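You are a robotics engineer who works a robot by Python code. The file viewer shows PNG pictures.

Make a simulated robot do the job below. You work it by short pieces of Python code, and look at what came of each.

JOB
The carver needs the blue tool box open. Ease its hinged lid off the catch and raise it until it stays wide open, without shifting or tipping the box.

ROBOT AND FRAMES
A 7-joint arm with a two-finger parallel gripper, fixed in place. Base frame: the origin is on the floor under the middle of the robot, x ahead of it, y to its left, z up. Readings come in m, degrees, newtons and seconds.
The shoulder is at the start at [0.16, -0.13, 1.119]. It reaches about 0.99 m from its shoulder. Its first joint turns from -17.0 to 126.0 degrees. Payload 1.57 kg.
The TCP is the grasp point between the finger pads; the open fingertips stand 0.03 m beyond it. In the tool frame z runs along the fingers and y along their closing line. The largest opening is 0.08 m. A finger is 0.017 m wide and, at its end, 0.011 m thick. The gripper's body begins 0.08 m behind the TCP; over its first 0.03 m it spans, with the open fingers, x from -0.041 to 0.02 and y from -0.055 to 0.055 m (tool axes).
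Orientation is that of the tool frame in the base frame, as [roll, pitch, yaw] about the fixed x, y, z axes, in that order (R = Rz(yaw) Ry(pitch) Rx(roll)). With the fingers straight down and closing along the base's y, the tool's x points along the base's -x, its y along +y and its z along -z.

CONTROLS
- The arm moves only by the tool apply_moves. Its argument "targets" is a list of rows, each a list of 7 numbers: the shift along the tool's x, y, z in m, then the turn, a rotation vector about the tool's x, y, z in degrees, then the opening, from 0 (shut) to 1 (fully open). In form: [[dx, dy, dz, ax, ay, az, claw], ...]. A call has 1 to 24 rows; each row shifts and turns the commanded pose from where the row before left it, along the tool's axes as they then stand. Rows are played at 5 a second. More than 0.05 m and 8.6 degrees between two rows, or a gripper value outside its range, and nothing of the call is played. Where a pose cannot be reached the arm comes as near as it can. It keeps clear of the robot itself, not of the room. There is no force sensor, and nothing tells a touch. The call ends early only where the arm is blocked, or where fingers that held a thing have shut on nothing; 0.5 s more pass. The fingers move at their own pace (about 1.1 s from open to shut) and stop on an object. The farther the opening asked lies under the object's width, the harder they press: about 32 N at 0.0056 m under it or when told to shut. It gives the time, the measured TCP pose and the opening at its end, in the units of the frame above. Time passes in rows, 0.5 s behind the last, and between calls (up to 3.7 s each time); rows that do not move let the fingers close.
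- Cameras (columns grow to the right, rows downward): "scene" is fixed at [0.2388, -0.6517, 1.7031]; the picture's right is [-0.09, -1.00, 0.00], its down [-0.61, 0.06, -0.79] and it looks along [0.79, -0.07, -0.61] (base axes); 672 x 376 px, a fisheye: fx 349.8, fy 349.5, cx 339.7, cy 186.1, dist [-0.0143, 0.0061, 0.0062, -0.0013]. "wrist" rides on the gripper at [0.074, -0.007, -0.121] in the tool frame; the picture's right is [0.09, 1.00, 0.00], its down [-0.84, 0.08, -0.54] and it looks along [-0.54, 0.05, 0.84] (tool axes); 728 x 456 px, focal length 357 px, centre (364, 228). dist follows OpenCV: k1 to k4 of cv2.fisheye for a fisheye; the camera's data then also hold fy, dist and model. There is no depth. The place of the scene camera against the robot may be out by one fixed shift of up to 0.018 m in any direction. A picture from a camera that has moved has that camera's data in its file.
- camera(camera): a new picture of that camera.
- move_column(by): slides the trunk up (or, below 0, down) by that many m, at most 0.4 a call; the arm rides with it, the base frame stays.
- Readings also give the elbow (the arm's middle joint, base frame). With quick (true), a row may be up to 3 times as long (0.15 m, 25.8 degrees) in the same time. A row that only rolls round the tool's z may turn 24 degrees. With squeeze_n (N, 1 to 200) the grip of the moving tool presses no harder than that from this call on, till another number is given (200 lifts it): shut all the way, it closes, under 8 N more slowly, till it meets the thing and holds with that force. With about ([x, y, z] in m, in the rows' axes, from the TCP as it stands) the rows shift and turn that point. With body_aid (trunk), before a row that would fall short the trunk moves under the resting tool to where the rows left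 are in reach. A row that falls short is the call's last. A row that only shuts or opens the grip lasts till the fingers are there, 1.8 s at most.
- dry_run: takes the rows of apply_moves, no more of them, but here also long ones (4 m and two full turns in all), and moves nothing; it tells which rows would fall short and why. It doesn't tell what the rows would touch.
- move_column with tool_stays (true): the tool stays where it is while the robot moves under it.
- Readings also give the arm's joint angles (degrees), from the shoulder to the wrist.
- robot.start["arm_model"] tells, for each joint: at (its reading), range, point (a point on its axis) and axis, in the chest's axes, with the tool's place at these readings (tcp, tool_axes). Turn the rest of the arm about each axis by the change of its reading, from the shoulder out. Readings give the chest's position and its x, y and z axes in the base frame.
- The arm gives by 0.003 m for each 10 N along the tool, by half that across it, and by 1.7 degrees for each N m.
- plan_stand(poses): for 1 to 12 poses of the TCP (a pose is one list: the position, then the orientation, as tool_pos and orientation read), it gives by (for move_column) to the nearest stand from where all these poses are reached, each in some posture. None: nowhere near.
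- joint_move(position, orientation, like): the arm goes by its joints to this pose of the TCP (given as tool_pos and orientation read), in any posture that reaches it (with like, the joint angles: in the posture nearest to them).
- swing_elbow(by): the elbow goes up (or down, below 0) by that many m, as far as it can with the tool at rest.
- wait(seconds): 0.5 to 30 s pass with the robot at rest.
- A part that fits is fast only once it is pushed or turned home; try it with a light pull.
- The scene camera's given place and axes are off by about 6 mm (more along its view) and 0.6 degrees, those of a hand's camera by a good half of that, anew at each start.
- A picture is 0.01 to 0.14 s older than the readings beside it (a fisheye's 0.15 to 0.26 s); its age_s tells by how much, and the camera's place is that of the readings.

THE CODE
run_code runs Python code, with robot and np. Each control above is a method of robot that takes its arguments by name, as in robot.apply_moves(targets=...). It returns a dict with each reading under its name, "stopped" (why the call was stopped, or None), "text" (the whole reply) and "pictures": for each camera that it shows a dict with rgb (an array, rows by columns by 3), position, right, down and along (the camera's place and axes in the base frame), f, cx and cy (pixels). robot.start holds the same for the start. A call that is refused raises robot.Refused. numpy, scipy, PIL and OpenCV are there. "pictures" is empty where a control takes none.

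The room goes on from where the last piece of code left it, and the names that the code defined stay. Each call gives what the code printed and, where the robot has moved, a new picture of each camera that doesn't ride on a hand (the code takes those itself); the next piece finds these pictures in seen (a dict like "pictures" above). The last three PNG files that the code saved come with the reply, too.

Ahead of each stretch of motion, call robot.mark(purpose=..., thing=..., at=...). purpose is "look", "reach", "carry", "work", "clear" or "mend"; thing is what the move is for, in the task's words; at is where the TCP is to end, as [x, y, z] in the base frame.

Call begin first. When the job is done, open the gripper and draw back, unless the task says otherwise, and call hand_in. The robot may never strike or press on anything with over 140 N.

Request:
begin()

```text
The code runs in /workdir/runs/start0.
time: 0.0
tool_pos: [0.5121, -0.0253, 1.2994]
orientation: [179.9, 0.1, 180.0]
gripper_width: 0.08
joint angles: [29.5, -6.1, 41.7, 100.5, 4.1, 84.1, 11.6]
elbow: [0.16, -0.1028, 1.5227]
trunk travel left (down, up): [-0.694, 0.096]
chest position: [0.1602, 0.0002, 1.1184]
chest axes: [[1.0, -0.0004, -0.0003], [0.0004, 1.0, -0.0003], [0.0003, 0.0003, 1.0]]
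at 0 s; pictures: scene
```

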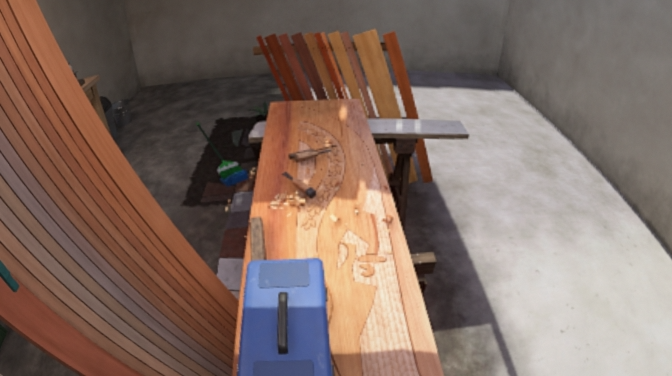

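```python
from PIL import Image
import cv2
print({k:v for k,v in robot.start.items() if k not in('pictures','text')})
def save(p,name,scale=2):
    im=Image.fromarray(p['rgb']); im=im.resize((im.width*scale,im.height*scale),Image.LANCZOS); im.save(name)
s0=robot.camera(camera='scene')['pictures']['scene']
w0=robot.camera(camera='wrist')['pictures']['wrist']
print({k:v for k,v in s0.items() if k!='rgb'})
print({k:v for k,v in w0.items() if k!='rgb'})
save(s0,'s0.png');save(w0,'w0.png')
```

```text
{'stopped': None, 'time': 0.0, 'tool_pos': [0.5121, -0.0253, 1.2994], 'orientation': [179.9, 0.1, 180.0], 'gripper_width': 0.08, 'joint angles': [29.5, -6.1, 41.7, 100.5, 4.1, 84.1, 11.6], 'elbow': [0.16, -0.1028, 1.5227], 'trunk travel left (down, up)': [-0.694, 0.096], 'chest position': [0.1602, 0.0002, 1.1184], 'chest axes': [[1.0, -0.0004, -0.0003], [0.0004, 1.0, -0.0003], [0.0003, 0.0003, 1.0]], 'arm_model': {'at': [29.53, -6.11, 41.68, 100.46, 4.07, 84.15, 11.59], 'range': [[-15.0, 124.0], [-18.0, 155.0], [-147.0, 147.0], [2.0, 147.0], [-164.0, 164.0], [-115.0, 115.0], [-172.0, 172.0]], 'point': [[-0.0003, -0.1303, -0.0996], [-0.0004, -0.1303, 0.0004], [-0.0116, -0.124, 0.1206], [0.0002, -0.101, 0.404], [0.1149, -0.0747, 0.4311], [0.3516, -0.0262, 0.4064], [0.3516, -0.0262, 0.3364]], 'axis': [[0.0003, 0.0003, -1.0], [0.4928, 0.8701, 0.0004], [-0.093, 0.0522, 0.9943], [-0.2072, 0.9757, -0.0706], [0.9746, 0.1996, -0.1018], [-0.2006, 0.9797, 0.0001], [0.0001, 0.0001, -1.0]], 'slides': [False, False, False, False, False, False, False], 'tcp': [0.3517, -0.0262, 0.1814], 'tool_axes': [[-1.0, 0.0003, -0.0001], [0.0003, 1.0, 0.0001], [0.0001, 0.0001, -1.0]]}}
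{'position': array([ 0.2388, -0.6517,  1.7031]), 'right': array([-0.092 , -0.9958,  0.    ]), 'down': array([-0.6122,  0.0566, -0.7887]), 'along': array([ 0.7853, -0.0726, -0.6148]), 'f': 349.8, 'cx': 339.7, 'cy': 186.1, 'fy': 349.5, 'dist': array([-0.0143,  0.0061,  0.0062, -0.0013]), 'model': 'fisheye', 'age_s': 0.198}
{'position': array([ 0.4385, -0.0331,  1.4203]), 'right': array([-0.0913,  0.9958,  0.    ]), 'down': array([0.8365, 0.0767, 0.5426]), 'along': array([ 0.5402,  0.0495, -0.84  ]), 'f': 357.4, 'cx': 364.0, 'cy': 228.0, 'age_s': 0.03}
at 0 s; pictures: s0.png, w0.png
```

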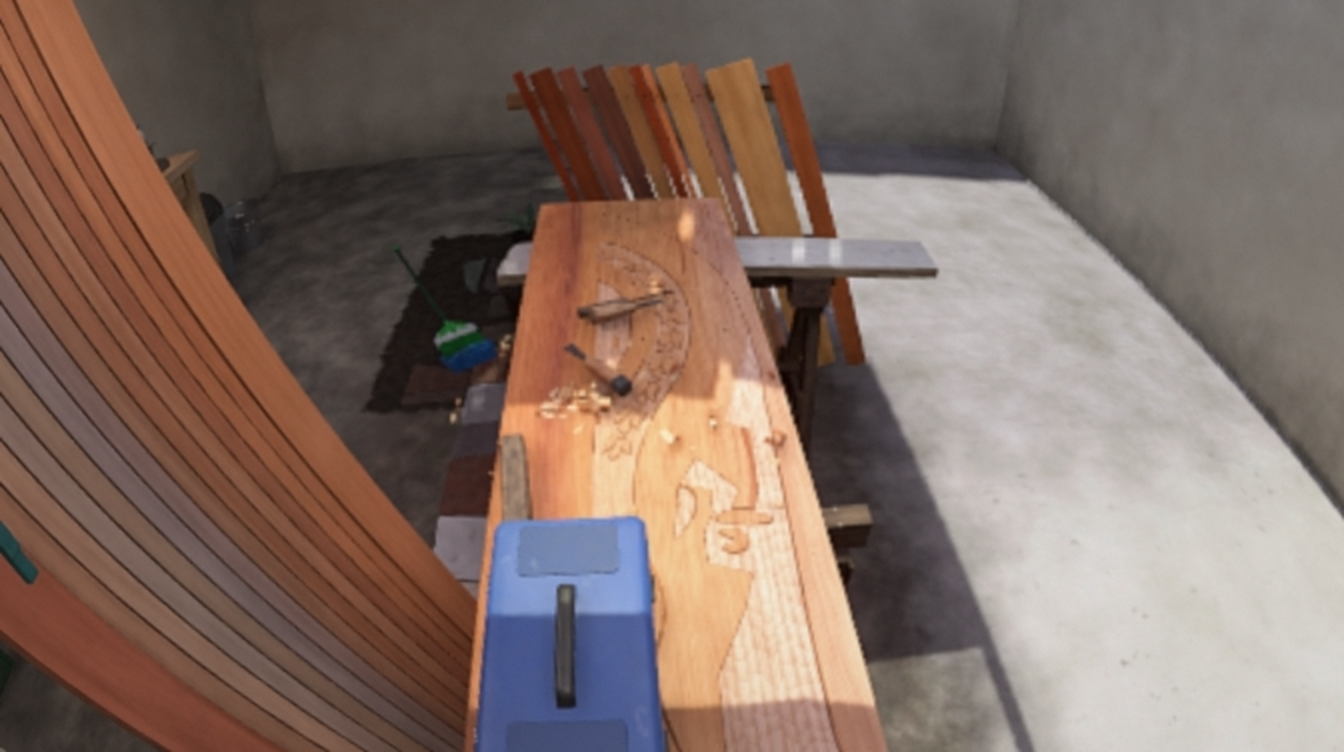

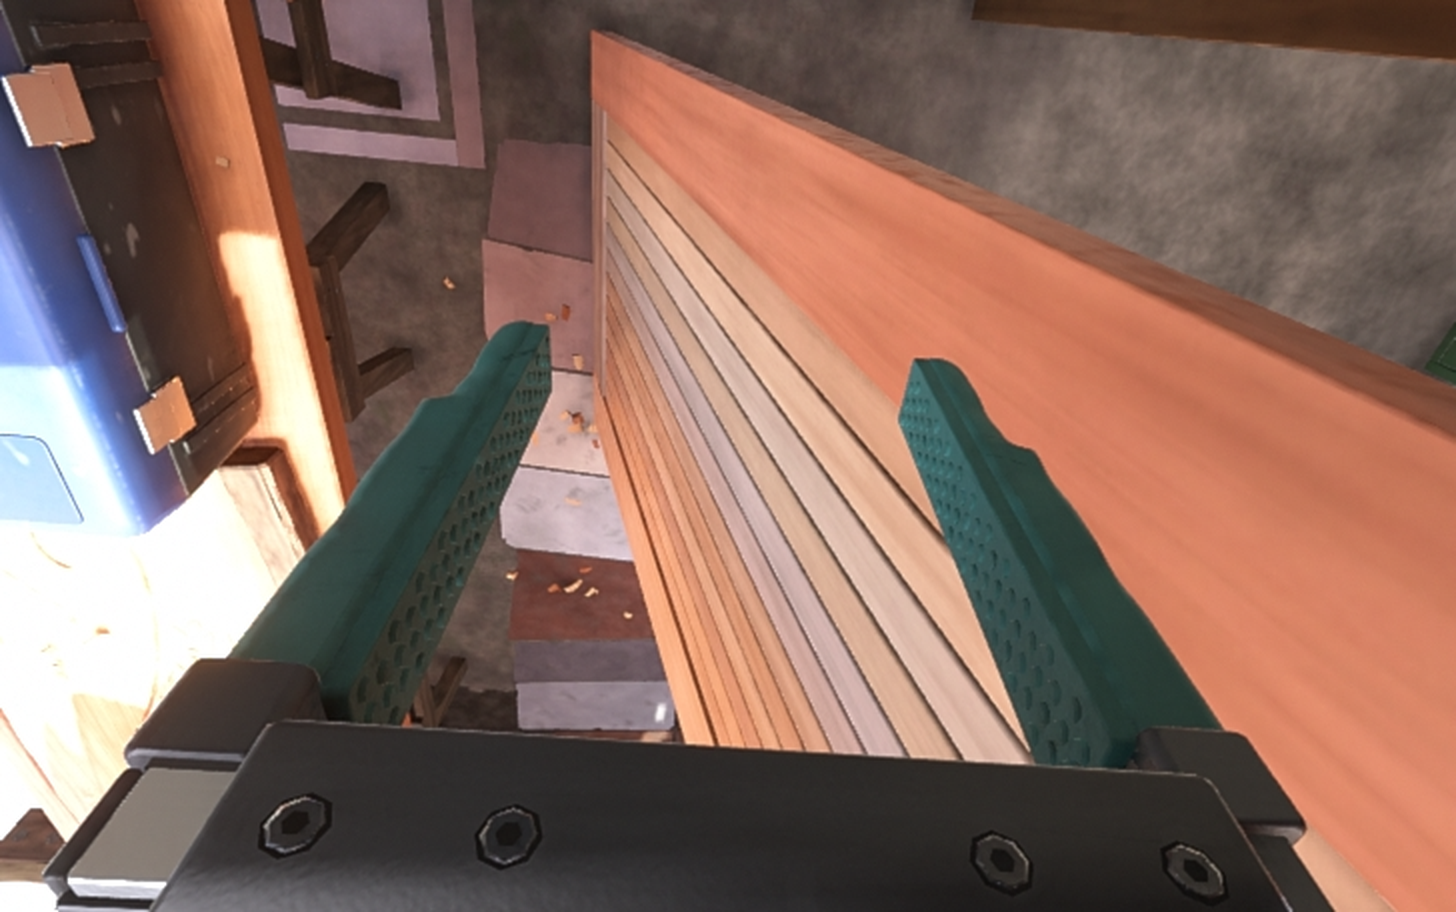

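```python
def crop(p,box,name,scale=4,grid=20):
    x0,y0,x1,y1=box
    im=cv2.resize(p['rgb'][y0:y1,x0:x1],None,fx=scale,fy=scale,interpolation=cv2.INTER_CUBIC)
    im=np.ascontiguousarray(im)
    if grid:
        for x in range((x0//grid+1)*grid,x1,grid):
            X=int((x-x0+0.5)*scale); cv2.line(im,(X,0),(X,8),(255,255,0),1); cv2.putText(im,str(x),(X-12,20),0,0.4,(255,255,0),1)
        for y in range((y0//grid+1)*grid,y1,grid):
            Y=int((y-y0+0.5)*scale); cv2.line(im,(0,Y),(8,Y),(255,255,0),1); cv2.putText(im,str(y),(10,Y+4),0,0.4,(255,255,0),1)
    Image.fromarray(im).save(name)
crop(s0,(200,200,380,376),'a.png',6)
crop(w0,(0,0,200,300),'b.png',4)
def ray(p,u,v):
    if p.get('model')=='fisheye':
        K=np.array([[p['f'],0,p['cx']],[0,p['fy'],p['cy']],[0,0,1]])
        x,y=cv2.fisheye.undistortPoints(np.array([[[u,v]]],float),K,np.array(p['dist'],float))[0,0]
    else:
        x=(u-p['cx'])/p['f'];y=(v-p['cy'])/p['f']
    d=x*np.array(p['right'])+y*np.array(p['down'])+np.array(p['along'])
    return np.array(p['position']),d/np.linalg.norm(d)
def proj(p,P):
    P=np.atleast_2d(P)-p['position']
    c=np.stack([P@p['right'],P@p['down'],P@p['along']],1)
    if p.get('model')=='fisheye':
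        r=np.hypot(c[:,0],c[:,1]);th=np.arctan2(r,c[:,2]);k=p['dist']
        td=th*(1+k[0]*th**2+k[1]*th**4+k[2]*th**6+k[3]*th**8)
        return np.stack([p['cx']+p['f']*td*c[:,0]/r,p['cy']+p['fy']*td*c[:,1]/r],1)
    return np.stack([p['cx']+p['f']*c[:,0]/c[:,2],p['cy']+p['f']*c[:,1]/c[:,2]],1)
def tri(obs):
    A=np.zeros((3,3));b=np.zeros(3);rs=[]
    for p,u,v in obs:
        o,d=ray(p,u,v);M=np.eye(3)-np.outer(d,d);A+=M;b+=M@o;rs.append((o,M))
    X=np.linalg.solve(A,b)
    return X.round(4),[round(float(np.linalg.norm(M@(X-o))),4) for o,M in rs]
def onz(p,u,v,z):
    o,d=ray(p,u,v);return (o+d*(z-o[2])/d[2]).round(4)
```

```text
at 0 s; pictures: a.png, b.png
```

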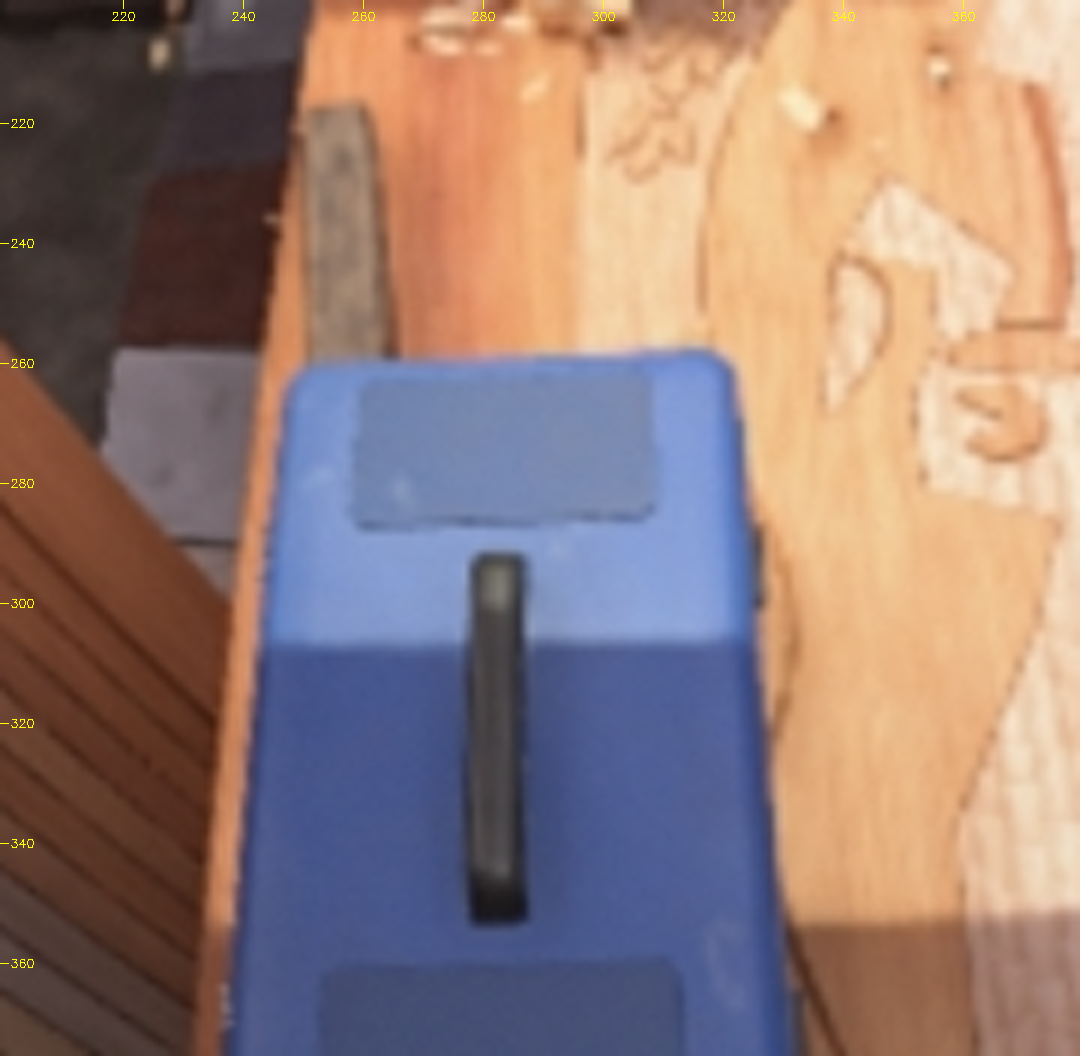

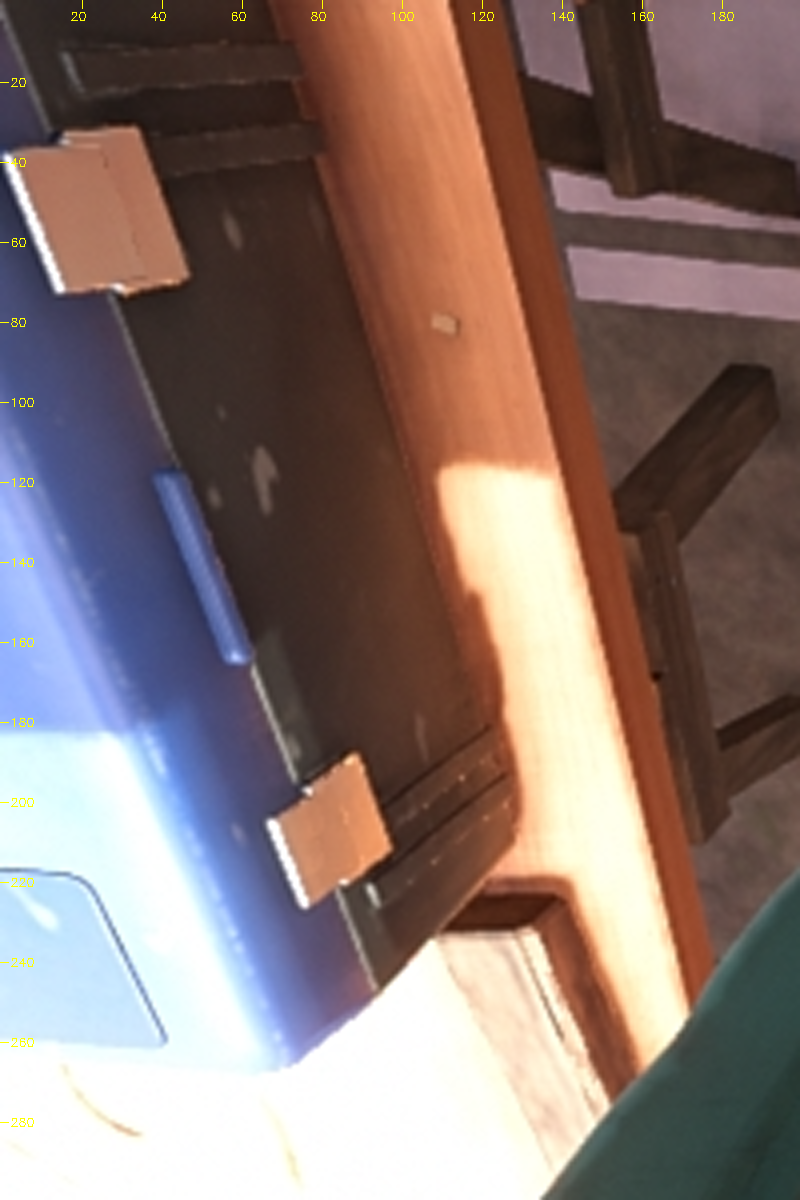

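```python
print('tray far front',tri([(s0,259.5,262.5),(w0,41.5,260.5)]))
print('tray near front',tri([(s0,258,287.5),(w0,21,218.5)]))
print('shadow',tri([(s0,246,306.5),(w0,30,183)]))
for z in (0.95,1.0,1.05):
    print(z,[onz(s0,*q,z) for q in [(247,261),(321,258),(237,375),(331,375),(282,292),(282,353)]])
```

```text
tray far front (array([ 0.8275, -0.4946,  0.992 ]), [0.0079, 0.0079])
tray near front (array([ 0.7505, -0.4945,  0.9894]), [0.0054, 0.0054])
shadow (array([ 0.6967, -0.4661,  0.9827]), [0.0066, 0.0066])
0.95 [array([ 0.8805, -0.4469,  0.95  ]), array([ 0.8786, -0.6582,  0.95  ]), array([ 0.5342, -0.4473,  0.95  ]), array([ 0.5281, -0.6592,  0.95  ]), array([ 0.7683, -0.55  ,  0.95  ]), array([ 0.5907, -0.551 ,  0.95  ])]
1.0 [array([ 0.8379, -0.4605,  1.    ]), array([ 0.8361, -0.6577,  1.    ]), array([ 0.5146, -0.4609,  1.    ]), array([ 0.5089, -0.6587,  1.    ]), array([ 0.7331, -0.5568,  1.    ]), array([ 0.5674, -0.5576,  1.    ])]
1.05 [array([ 0.7953, -0.4741,  1.05  ]), array([ 0.7936, -0.6573,  1.05  ]), array([ 0.495 , -0.4745,  1.05  ]), array([ 0.4897, -0.6582,  1.05  ]), array([ 0.698 , -0.5635,  1.05  ]), array([ 0.544 , -0.5643,  1.05  ])]
at 0 s; pictures: none, as the robot has not moved
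```

```python
def ony(p,u,v,y):
    o,d=ray(p,u,v);return (o+d*(y-o[1])/d[1]).round(4)
for n,q in dict(tab1=(39,118),tab1o=(46,117),tab2=(56,165),tab2o=(62,164),seam=(35,90),seam2=(93,246),bot=(95,90),bot2=(120,180),l1=(2,38),l1b=(46,68),l2=(67,205),l2b=(97,212)).items():
    print(n,ony(w0,*q,-0.46),ony(w0,*q,-0.45))
print('panel bottom',onz(w0,296,16,0),onz(w0,298,195,0))
# panel far edge: intersect planes
def plane(p,a,b):
    o,d1=ray(p,*a);_,d2=ray(p,*b);n=np.cross(d1,d2);return o,n/np.linalg.norm(n)
o,n=plane(w0,(299,205),(343,370))
for q in [(35,0),(100,120),(170,232),(236,298)]:
    o2,d=ray(s0,*q);t=((o-o2)@n)/(d@n);print(o2+t*d)
print(proj(s0,[0.5121,-0.0253-0.045,1.27]))
```

```text
tab1 [ 0.616  -0.46    0.9316] [ 0.6119 -0.45    0.943 ]
tab1o [ 0.6179 -0.46    0.9199] [ 0.6137 -0.45    0.9316]
tab2 [ 0.6833 -0.46    0.9345] [ 0.6775 -0.45    0.9459]
tab2o [ 0.6862 -0.46    0.9237] [ 0.6804 -0.45    0.9354]
seam [ 0.5819 -0.46    0.9207] [ 0.5785 -0.45    0.9324]
seam2 [ 0.8349 -0.46    0.9259] [ 0.8256 -0.45    0.9375]
bot [ 0.6058 -0.46    0.8062] [ 0.6019 -0.45    0.8206]
bot2 [ 0.7651 -0.46    0.812 ] [ 0.7575 -0.45    0.8262]
l1 [ 0.5188 -0.46    0.9385] [ 0.5169 -0.45    0.9498]
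l1b [ 0.5596 -0.46    0.8895] [ 0.5567 -0.45    0.9019]
l2 [ 0.7451 -0.46    0.9433] [ 0.7379 -0.45    0.9544]
l2b [ 0.7878 -0.46    0.8916] [ 0.7796 -0.45    0.904 ]
panel bottom [ 0.5135 -0.2598  0.    ] [ 1.2041 -0.2588  0.    ]
[1.25413949 0.24747774 1.74583769]
[1.26225256 0.10999583 1.2616572 ]
[ 1.20603268 -0.04766293  0.75858817]
[ 1.28080519 -0.19797556  0.17674941]
[[ 20.36249596 295.52406815]]
at 0 s; pictures: none, as the robot has not moved
```

```python
from scipy.spatial.transform import Rotation as Rot, Slerp
def Rm(o): return Rot.from_euler('xyz',o,degrees=True).as_matrix()
def Rx(a): return Rot.from_euler('x',a,degrees=True).as_matrix()
def Rz(a): return Rot.from_euler('z',a,degrees=True).as_matrix()
def eul(R): return Rot.from_matrix(R).as_euler('xyz',degrees=True)
Rdown=np.diag([-1.,1,-1])
def rows_from(p,R,poses):
    rows=[]
    for (p2,R2,g) in poses:
        rows.append([*map(float,R.T@(np.array(p2)-p)),*map(float,Rot.from_matrix(R.T@R2).as_rotvec(degrees=True)),float(g)])
        p,R=np.array(p2),R2
    return rows
p0=np.array(robot.start['tool_pos']);R0=Rm(robot.start['orientation'])
H=np.array([0.65,-0.668,0.925])
for psi in (10,20,30,40):
    Rg=Rz(psi)@Rx(-90)@Rdown
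    tip=np.array([0.64,-0.452,0.93]);pg=tip-0.03*Rg[:,2]
    poses=[(pg-0.06*Rg[:,2],Rg,0.4),(pg,Rg,0.4)]+[(H+Rx(a)@(pg-H),Rx(a)@Rg,0) for a in range(10,121,10)]
    r=robot.dry_run(targets=rows_from(p0,R0,poses))
    print(psi,r['text'])
    print(robot.plan_stand(poses=[[*map(float,p),*map(float,eul(R))] for p,R,g in poses[1:13]])['text'])
```

```text
10 would fall short: row 12, 13, 14 (row 12: the arm is stretched; short by 0.033 m and 8.0 degrees; no clear posture reaches the last pose from here; with body_aid the robot looks for a place from which the rows are in reach)
by: None
20 would fall short: row 12, 13, 14 (row 12: the arm is stretched; short by 0.011 m and 3.0 degrees; no clear posture reaches the last pose from here; with body_aid the robot looks for a place from which the rows are in reach)
by: None
30 would fall short: row 13, 14 (row 13: the arm is stretched; short by 0.031 m and 8.0 degrees; no clear posture reaches the last pose from here; with body_aid the robot looks for a place from which the rows are in reach)
by: None
40 would fall short: row 1, 13, 14 (row 1: joint 4 at its end (1 is at the shoulder); short by 0.152 m and 28.0 degrees; no clear posture reaches the last pose from here; with body_aid the robot looks for a place from which the rows are in reach)
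by: None
at 0 s; pictures: scene
```

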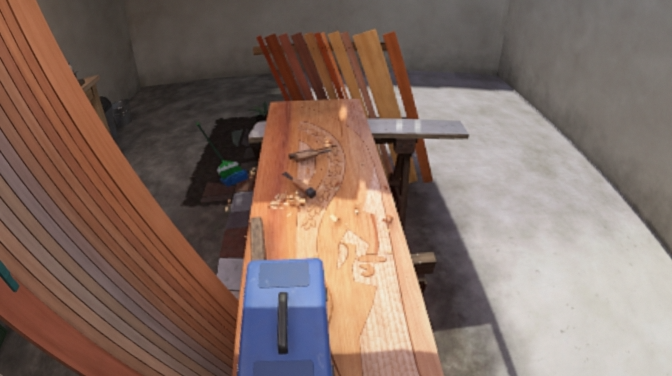

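```python
cam_p=R0.T@(w0['position']-p0);cam_R=R0.T@np.stack([w0['right'],w0['down'],w0['along']],1)
def fakecam(p,R):
    M=R@cam_R;return dict(position=p+R@cam_p,right=M[:,0],down=M[:,1],along=M[:,2],f=357.4,cx=364,cy=228)
psi=30
Rg=Rz(psi)@Rx(-90)@Rdown
tip=np.array([0.64,-0.452,0.93]);pg=tip-0.03*Rg[:,2]
pre=pg-0.06*Rg[:,2]
sl=Slerp([0,1],Rot.from_matrix([R0,Rg]))
c1=np.array([0.55,-0.20,1.27]);c2=np.array([0.565,-0.32,0.99])
def wayin(t):
    return (1-t)**3*p0+3*(1-t)**2*t*c1+3*(1-t)*t*t*c2+t**3*pre, sl(t).as_matrix()
pts=np.array([[0.65,-0.45,0.93],[0.46,-0.46,0.99],[0.85,-0.46,0.99],[0.46,-0.66,0.99],[0.85,-0.66,0.99],[0.65,-0.56,1.02]])
for t in np.linspace(0,1,9):
    p,R=wayin(t);c=fakecam(p,R);print(round(t,2),p.round(3),'wrist',(p-0.225*R[:,2]).round(3),'cam',c['position'].round(3),proj(c,pts).round().tolist())
N=16
poses=[(*wayin(i/N),1-0.5*i/N) for i in range(1,N+1)]
rows=rows_from(p0,R0,poses);print(np.round(rows,3))
print(robot.dry_run(targets=rows)['text'])
```

```text
0.0 [ 0.512 -0.025  1.299] wrist [ 0.512 -0.026  1.524] cam [ 0.438 -0.033  1.42 ] [[57.0, 142.0], [-70.0, -24.0], [70.0, 278.0], [-290.0, -47.0], [-64.0, 269.0], [-94.0, 160.0]]
0.12 [ 0.525 -0.088  1.278] wrist [ 0.512 -0.046  1.498] cam [ 0.446 -0.077  1.394] [[160.0, 107.0], [76.0, -64.0], [154.0, 236.0], [-94.0, -94.0], [46.0, 210.0], [35.0, 110.0]]
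0.25 [ 0.537 -0.146  1.238] wrist [ 0.51  -0.064  1.445] cam [ 0.45  -0.117  1.346] [[239.0, 89.0], [180.0, -97.0], [217.0, 218.0], [29.0, -133.0], [123.0, 177.0], [122.0, 82.0]]
0.38 [ 0.547 -0.198  1.185] wrist [ 0.505 -0.08   1.372] cam [ 0.453 -0.155  1.282] [[302.0, 85.0], [260.0, -131.0], [262.0, 217.0], [114.0, -173.0], [179.0, 159.0], [183.0, 66.0]]
0.5 [ 0.557 -0.245  1.126] wrist [ 0.498 -0.096  1.284] cam [ 0.456 -0.189  1.209] [[349.0, 91.0], [320.0, -172.0], [291.0, 226.0], [174.0, -218.0], [219.0, 150.0], [223.0, 59.0]]
0.62 [ 0.566 -0.286  1.065] wrist [ 0.492 -0.113  1.189] cam [ 0.458 -0.221  1.131] [[378.0, 106.0], [351.0, -229.0], [304.0, 240.0], [213.0, -275.0], [248.0, 145.0], [243.0, 56.0]]
0.75 [ 0.575 -0.321  1.009] wrist [ 0.487 -0.133  1.094] cam [ 0.461 -0.251  1.056] [[386.0, 126.0], [335.0, -317.0], [304.0, 254.0], [235.0, -346.0], [270.0, 141.0], [247.0, 53.0]]
0.88 [ 0.584 -0.351  0.962] wrist [ 0.483 -0.155  1.005] cam [ 0.465 -0.28   0.989] [[377.0, 145.0], [247.0, -456.0], [299.0, 259.0], [251.0, -433.0], [290.0, 133.0], [246.0, 45.0]]
1.0 [ 0.595 -0.374  0.93 ] wrist [ 0.482 -0.179  0.93 ] cam [ 0.471 -0.306  0.938] [[364.0, 155.0], [95.0, -662.0], [298.0, 256.0], [282.0, -540.0], [317.0, 123.0], [253.0, 30.0]]
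[[-7.000e-03 -3.200e-02  8.000e-03  5.489e+00 -1.464e+00 -1.476e+00
   9.690e-01]
 [-5.000e-03 -3.000e-02  1.700e-02  5.489e+00 -1.464e+00 -1.476e+00
   9.380e-01]
 [-3.000e-03 -2.600e-02  2.400e-02  5.489e+00 -1.464e+00 -1.476e+00
   9.060e-01]
 [-2.000e-03 -2.100e-02  2.900e-02  5.489e+00 -1.464e+00 -1.476e+00
   8.750e-01]
 [ 0.000e+00 -1.600e-02  3.300e-02  5.489e+00 -1.464e+00 -1.476e+00
   8.440e-01]
 [ 2.000e-03 -1.000e-02  3.600e-02  5.489e+00 -1.464e+00 -1.476e+00
   8.120e-01]
 [ 3.000e-03 -4.000e-03  3.800e-02  5.489e+00 -1.464e+00 -1.476e+00
   7.810e-01]
 [ 4.000e-03  1.000e-03  3.800e-02  5.489e+00 -1.464e+00 -1.476e+00
   7.500e-01]
 [ 4.000e-03  6.000e-03  3.700e-02  5.489e+00 -1.464e+00 -1.476e+00
   7.190e-01]
 [ 5.000e-03  1.000e-02  3.500e-02  5.489e+00 -1.464e+00 -1.476e+00
   6.880e-01]
 [ 5.000e-03  1.400e-02  3.200e-02  5.489e+00 -1.464e+00 -1.476e+00
   6.560e-01]
 [ 4.000e-03  1.600e-02  2.800e-02  5.489e+00 -1.464e+00 -1.476e+00
   6.250e-01]
 [ 4.000e-03  1.700e-02  2.400e-02  5.489e+00 -1.464e+00 -1.476e+00
   5.940e-01]
 [ 3.000e-03  1.700e-02  2.000e-02  5.489e+00 -1.464e+00 -1.476e+00
   5.620e-01]
 [ 2.000e-03  1.500e-02  1.700e-02  5.489e+00 -1.464e+00 -1.476e+00
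   5.310e-01]
 [ 1.000e-03  1.200e-02  1.300e-02  5.489e+00 -1.464e+00 -1.476e+00
   5.000e-01]]
every row is in reach
at 0 s; pictures: scene
```

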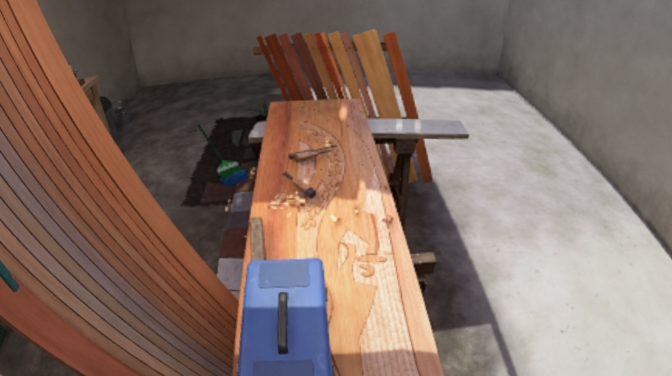

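```python
def show(r): print({k:r[k] for k in ('stopped','time','tool_pos','orientation','gripper_width','joint angles','elbow','chest position') if k in r})
robot.mark(purpose='reach',thing="tab of the blue tool box's lid",at=[float(x) for x in pre])
r=robot.apply_moves(targets=rows[:7]);show(r)
r1=r
w1=robot.camera(camera='wrist')['pictures']['wrist'];save(w1,'w1.png')
s1=robot.camera(camera='scene')['pictures']['scene']
cur_p,cur_R=poses[6][0],poses[6][1]
```

```text
{'stopped': None, 'time': 2.6, 'tool_pos': [0.5491, -0.2228, 1.1575], 'orientation': [-141.0, 6.1, -166.8], 'gripper_width': 0.0614, 'joint angles': [34.7, -0.5, 41.2, 128.6, -49.9, 53.1, 27.3], 'elbow': [0.1945, -0.1246, 1.5205], 'chest position': [0.1602, 0.0001, 1.1184]}
at 3 s; pictures: scene, w1.png
```

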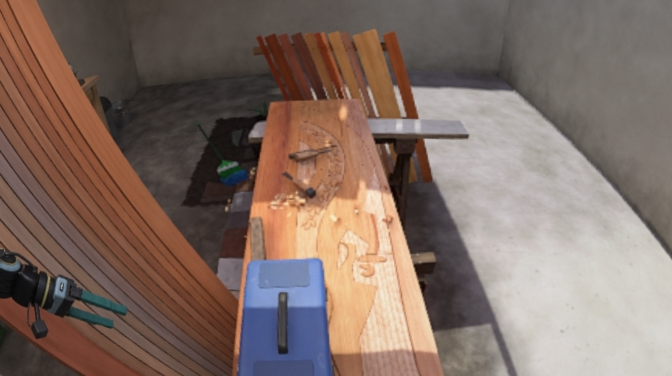

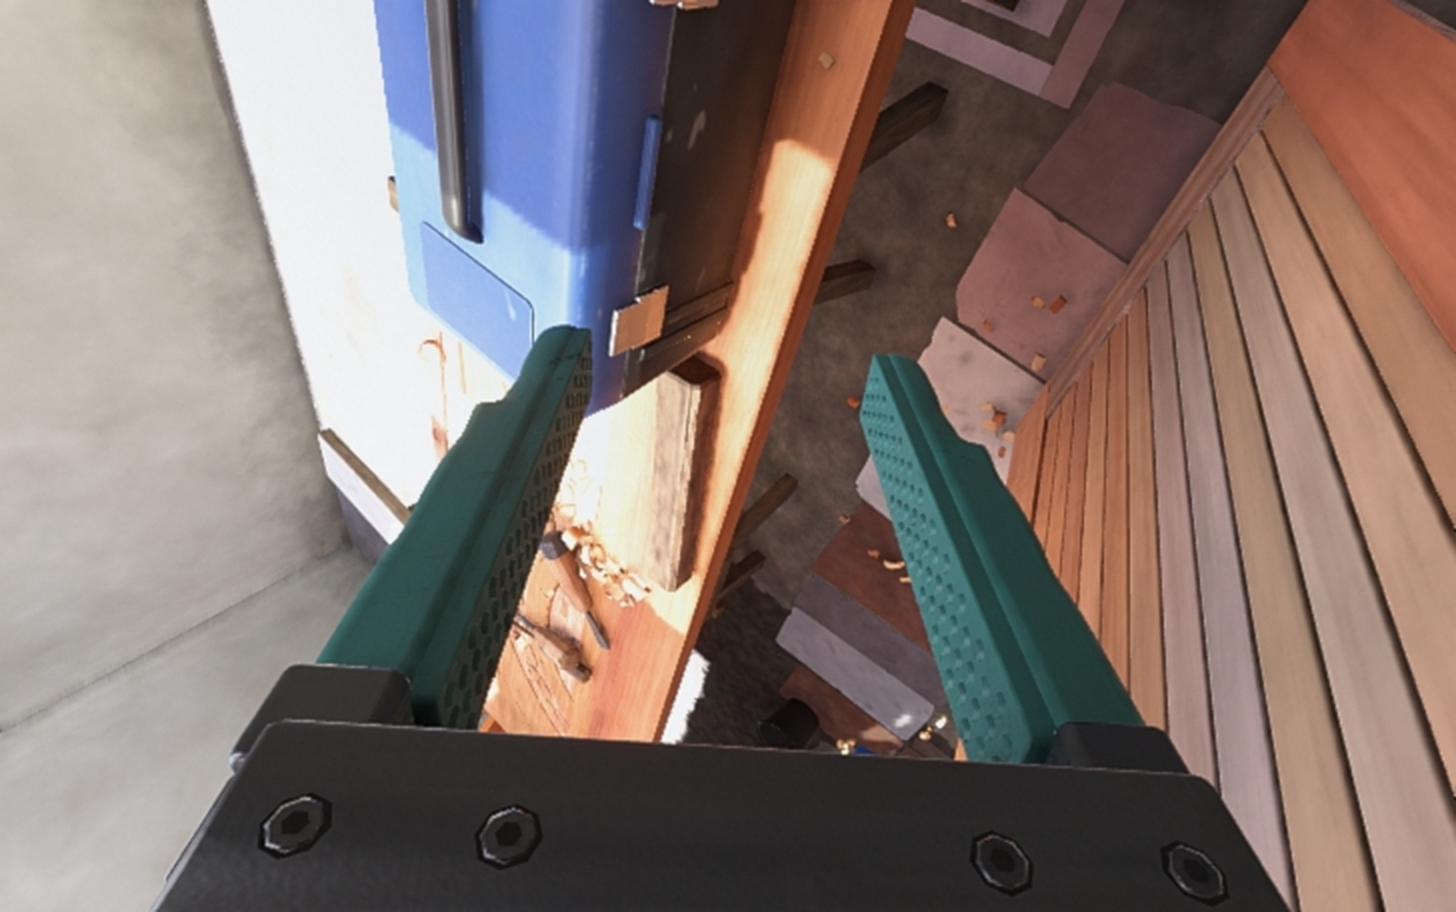

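```python
crop(w1,(180,0,380,210),'a.png',5)
crop(w1,(290,40,360,190),'b.png',8,10)
crop(w0,(20,100,110,240),'c.png',8,10)
```

```text
at 3 s; pictures: a.png, b.png, c.png
```

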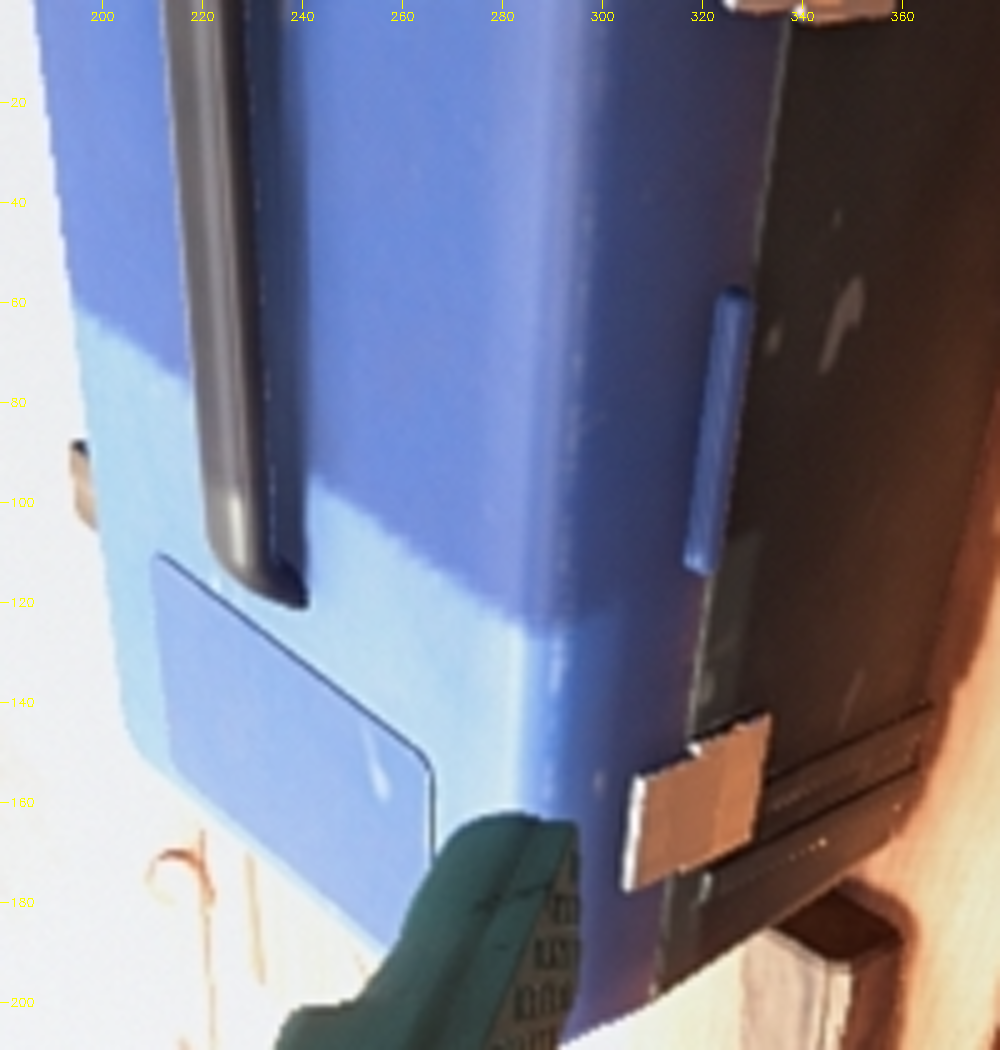

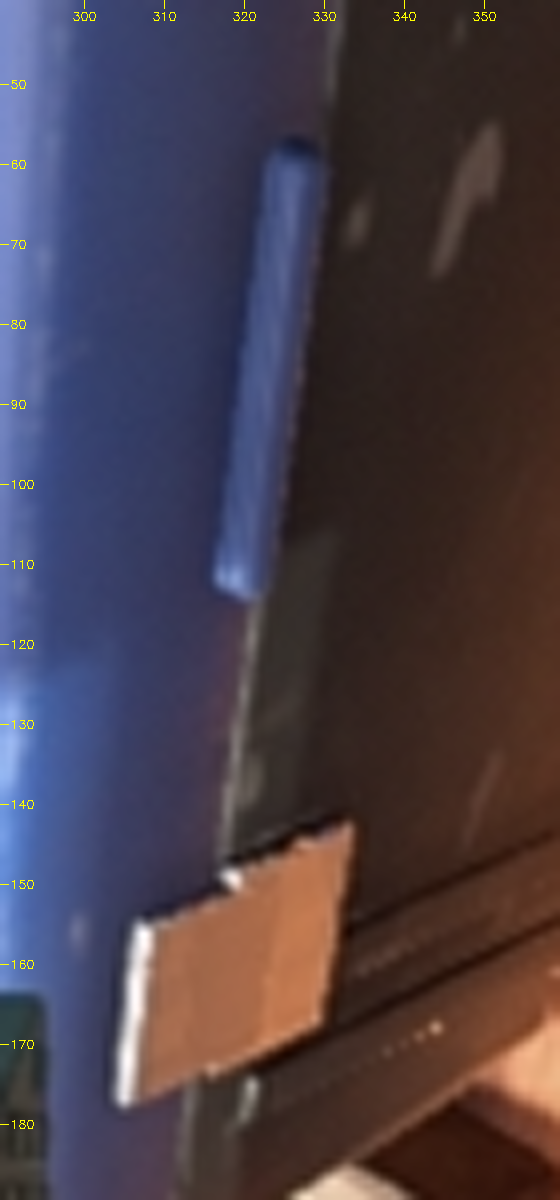

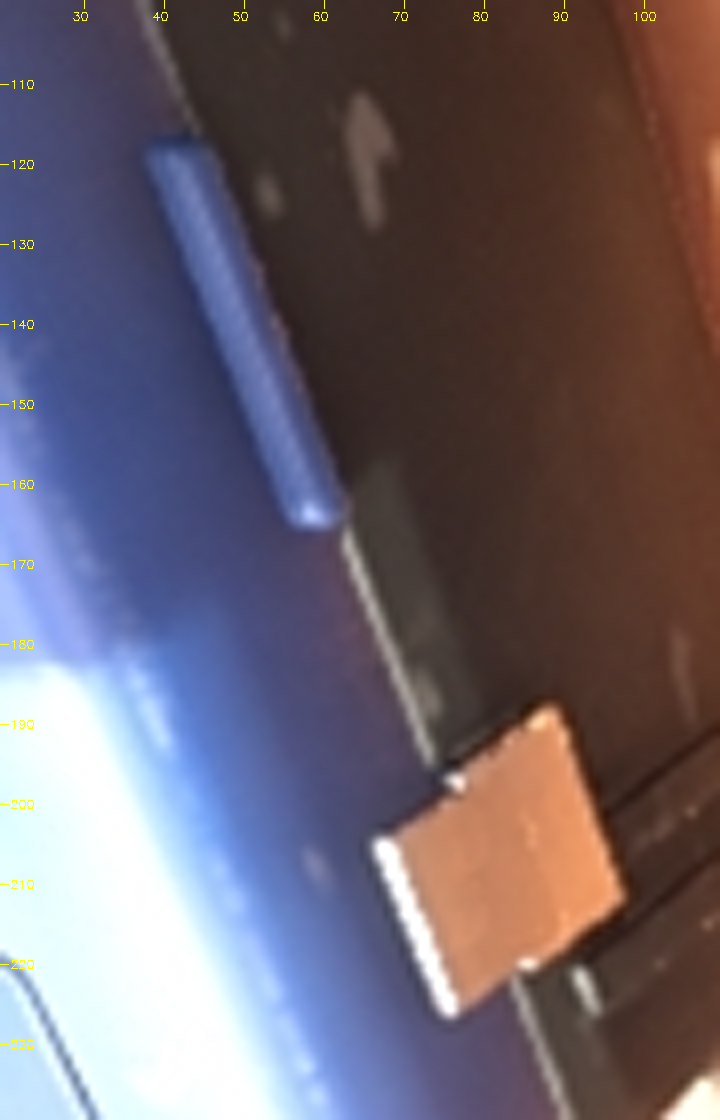

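```python
print('tray near front',tri([(s0,258,287.5),(w0,21,218.5),(w1,266,151)]),tri([(w0,21,218.5),(w1,266,151)]),tri([(s0,258,287.5),(w1,266,151)]))
print('tray near back',tri([(s0,309,285),(w1,210,109)]))
print('handle far foot',tri([(s0,278.5,292),(w1,232,119)]))
print('scuff',tri([(s0,266.5,281),(w1,255,155),(w0,8,227)]))
print('stone far end',tri([(s0,251,217),(w1,338,294)]))
crop(s1,(0,230,160,376),'a.png',6,10)
crop(s1,(230,250,345,376),'b.png',9,10)
p=np.array(r1['tool_pos']);R=Rm(r1['orientation'])
print(proj(s1,[p+R@[0,sg*(0.0307+0.004),0.03] for sg in(-1,1)]))
print(proj(w1,[p+R@[sx*0.0085,sg*(0.0307),0.03] for sg in(-1,1) for sx in (1,-1)]))
```

```text
tray near front (array([ 0.7503, -0.495 ,  0.9861]), [0.0075, 0.0036, 0.0042]) (array([ 0.749 , -0.4974,  0.9821]), [0.0011, 0.0011]) (array([ 0.7532, -0.4949,  0.9853]), [0.0057, 0.0057])
tray near back (array([ 0.7558, -0.6238,  0.9836]), [0.0054, 0.0054])
handle far foot (array([ 0.729 , -0.5492,  0.9976]), [0.0052, 0.0052])
scuff (array([ 0.7671, -0.5163,  0.9888]), [0.0083, 0.004, 0.0056])
stone far end (array([ 1.1793, -0.4152,  0.8343]), [0.01, 0.01])
[[128.75952936 317.37680616]
 [116.15634549 329.67793729]]
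[[297.71106024 163.56720593]
 [298.02029828 197.16378325]
 [433.1872889  175.22920731]
 [426.26125558 207.62444654]]
at 3 s; pictures: a.png, b.png
```

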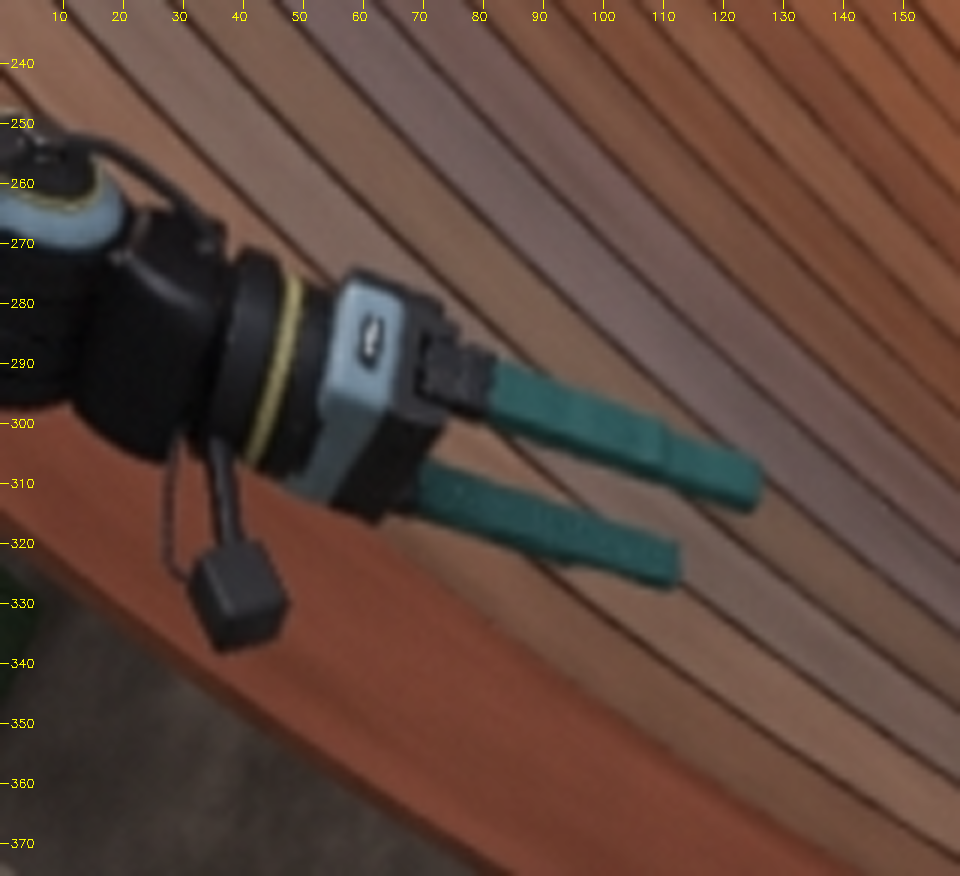

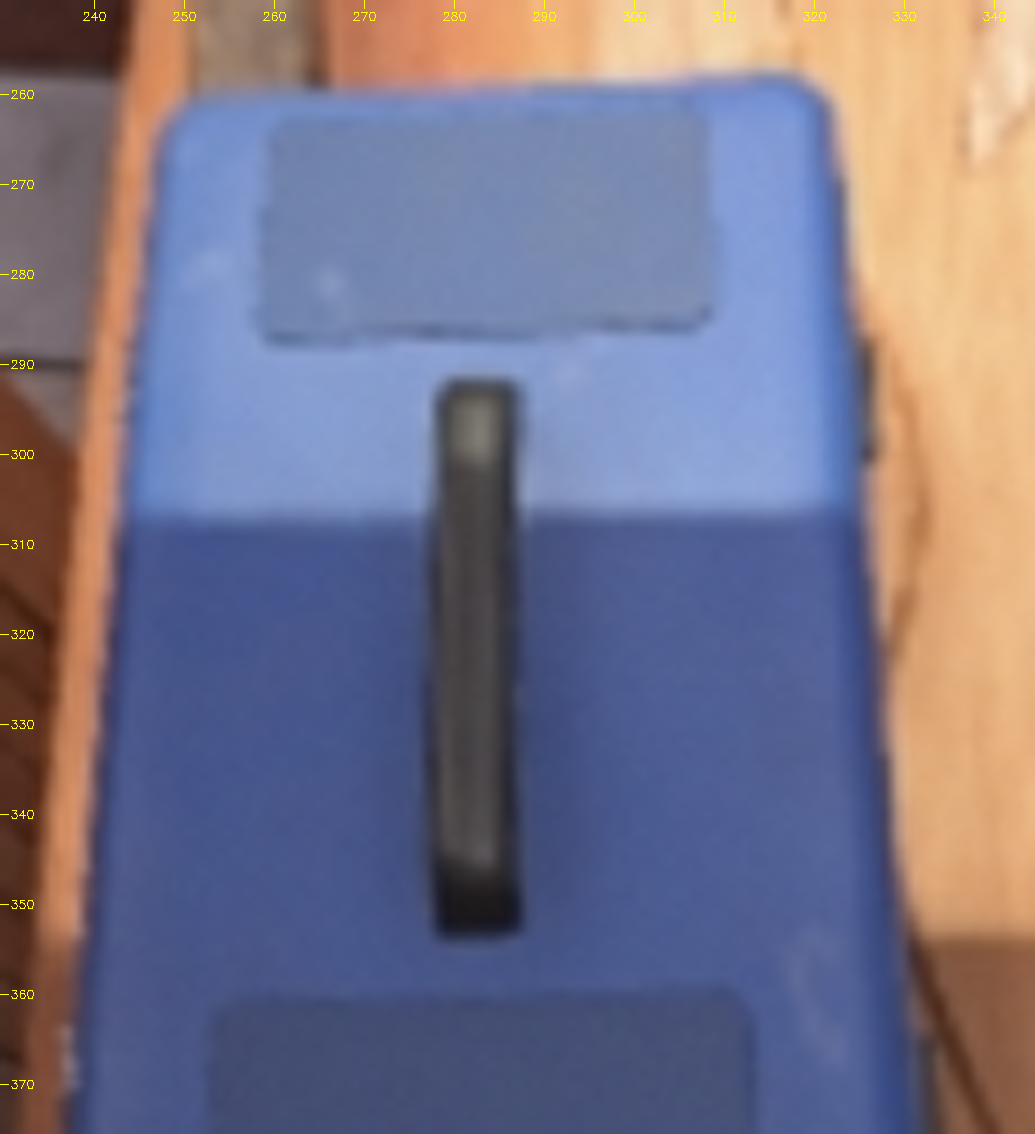

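```python
psi=20
Rg=Rz(psi)@Rx(-90)@Rdown
pre=np.array([0.63,-0.425,0.952])-0.03*Rg[:,2]
a0=cur_p.copy();d0=poses[7][0]-poses[6][0];d0/=np.linalg.norm(d0)
b1=a0+0.10*d0;b2=pre-0.06*Rg[:,2]+np.array([0,0,0.02])
sl2=Slerp([0,1],Rot.from_matrix([cur_R,Rg]))
def way2(t): return (1-t)**3*a0+3*(1-t)**2*t*b1+3*(1-t)*t*t*b2+t**3*pre, sl2(t).as_matrix()
N=9
poses2=[(*way2(i/N),min(1,0.78+0.055*i)) for i in range(1,N+1)]
rows2=rows_from(cur_p,cur_R,poses2);print(np.round(rows2,3))
d=robot.dry_run(targets=rows2)['text'];print(d)
if d.startswith('every'):
    robot.mark(purpose='reach',thing="tab of the blue tool box's lid",at=[float(x) for x in pre])
    r=robot.apply_moves(targets=rows2[:5]);show(r);r2=r
    cur_p,cur_R=poses2[4][:2]
    w2=robot.camera(camera='wrist')['pictures']['wrist'];save(w2,'w2.png')
    s2=robot.camera(camera='scene')['pictures']['scene']
```

```text
[[ 3.000e-03  1.000e-03  3.400e-02  5.584e+00 -4.270e-01 -9.900e-01
   8.350e-01]
 [ 2.000e-03  5.000e-03  3.500e-02  5.584e+00 -4.270e-01 -9.900e-01
   8.900e-01]
 [ 1.000e-03  9.000e-03  3.400e-02  5.584e+00 -4.270e-01 -9.900e-01
   9.450e-01]
 [-0.000e+00  1.100e-02  3.300e-02  5.584e+00 -4.270e-01 -9.900e-01
   1.000e+00]
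 [-1.000e-03  1.300e-02  3.100e-02  5.584e+00 -4.270e-01 -9.900e-01
   1.000e+00]
 [-1.000e-03  1.300e-02  2.800e-02  5.584e+00 -4.270e-01 -9.900e-01
   1.000e+00]
 [-1.000e-03  1.300e-02  2.600e-02  5.584e+00 -4.270e-01 -9.900e-01
   1.000e+00]
 [-1.000e-03  1.100e-02  2.300e-02  5.584e+00 -4.270e-01 -9.900e-01
   1.000e+00]
 [-0.000e+00  8.000e-03  2.100e-02  5.584e+00 -4.270e-01 -9.900e-01
   1.000e+00]]
every row is in reach
{'stopped': None, 'time': 4.1, 'tool_pos': [0.5854, -0.3204, 1.0192], 'orientation': [-112.4, 3.6, -162.1], 'gripper_width': 0.0797, 'joint angles': [25.1, 34.8, 29.9, 136.4, -105.9, 79.7, 76.4], 'elbow': [0.4025, -0.2243, 1.4338], 'chest position': [0.1603, -0.0, 1.1189]}
at 4 s; pictures: scene, w2.png
```

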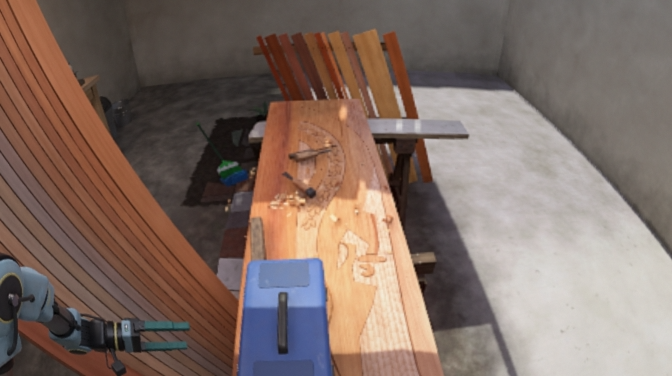

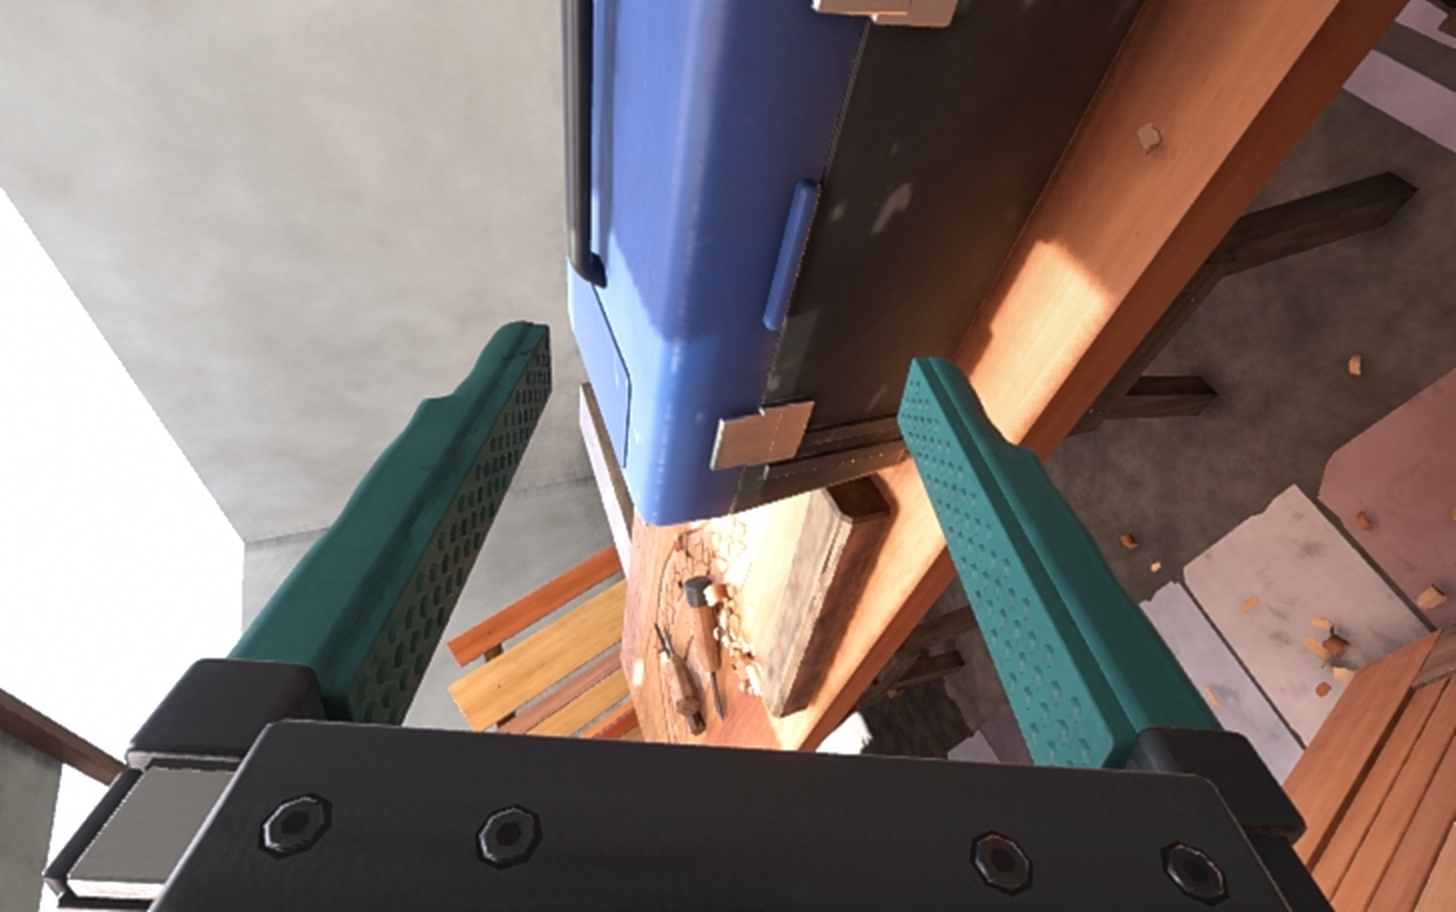

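```python
crop(w2,(340,70,470,250),'a.png',6,10)
print('scuff small',tri([(w0,53,124),(w1,334,67.5),(w2,418.5,105)]))
print('scuff tail',tri([(w0,66.3,128),(w1,343.8,74),(w2,437,116.5)]))
print('clasp top far',tri([(w0,76,226.5),(w1,305,177.5),(w2,355.5,234.5)]))
print('clasp bottom near',tri([(w0,88.8,187.7),(w1,333.5,142.3),(w2,406.5,200)]))
print('chip',tri([(w0,110.7,80.5),(w1,412.7,29.7),(w2,574,68)]))
```

```text
scuff small (array([ 0.6313, -0.4599,  0.9109]), [0.0016, 0.0017, 0.0004])
scuff tail (array([ 0.6443, -0.4609,  0.8886]), [0.0019, 0.0014, 0.0007])
clasp top far (array([ 0.7813, -0.4535,  0.9475]), [0.0021, 0.0011, 0.0011])
clasp bottom near (array([ 0.7395, -0.4533,  0.8962]), [0.002, 0.0017, 0.0009])
chip (array([ 0.5907, -0.4328,  0.7983]), [0.0022, 0.0018, 0.0013])
at 4 s; pictures: a.png
```

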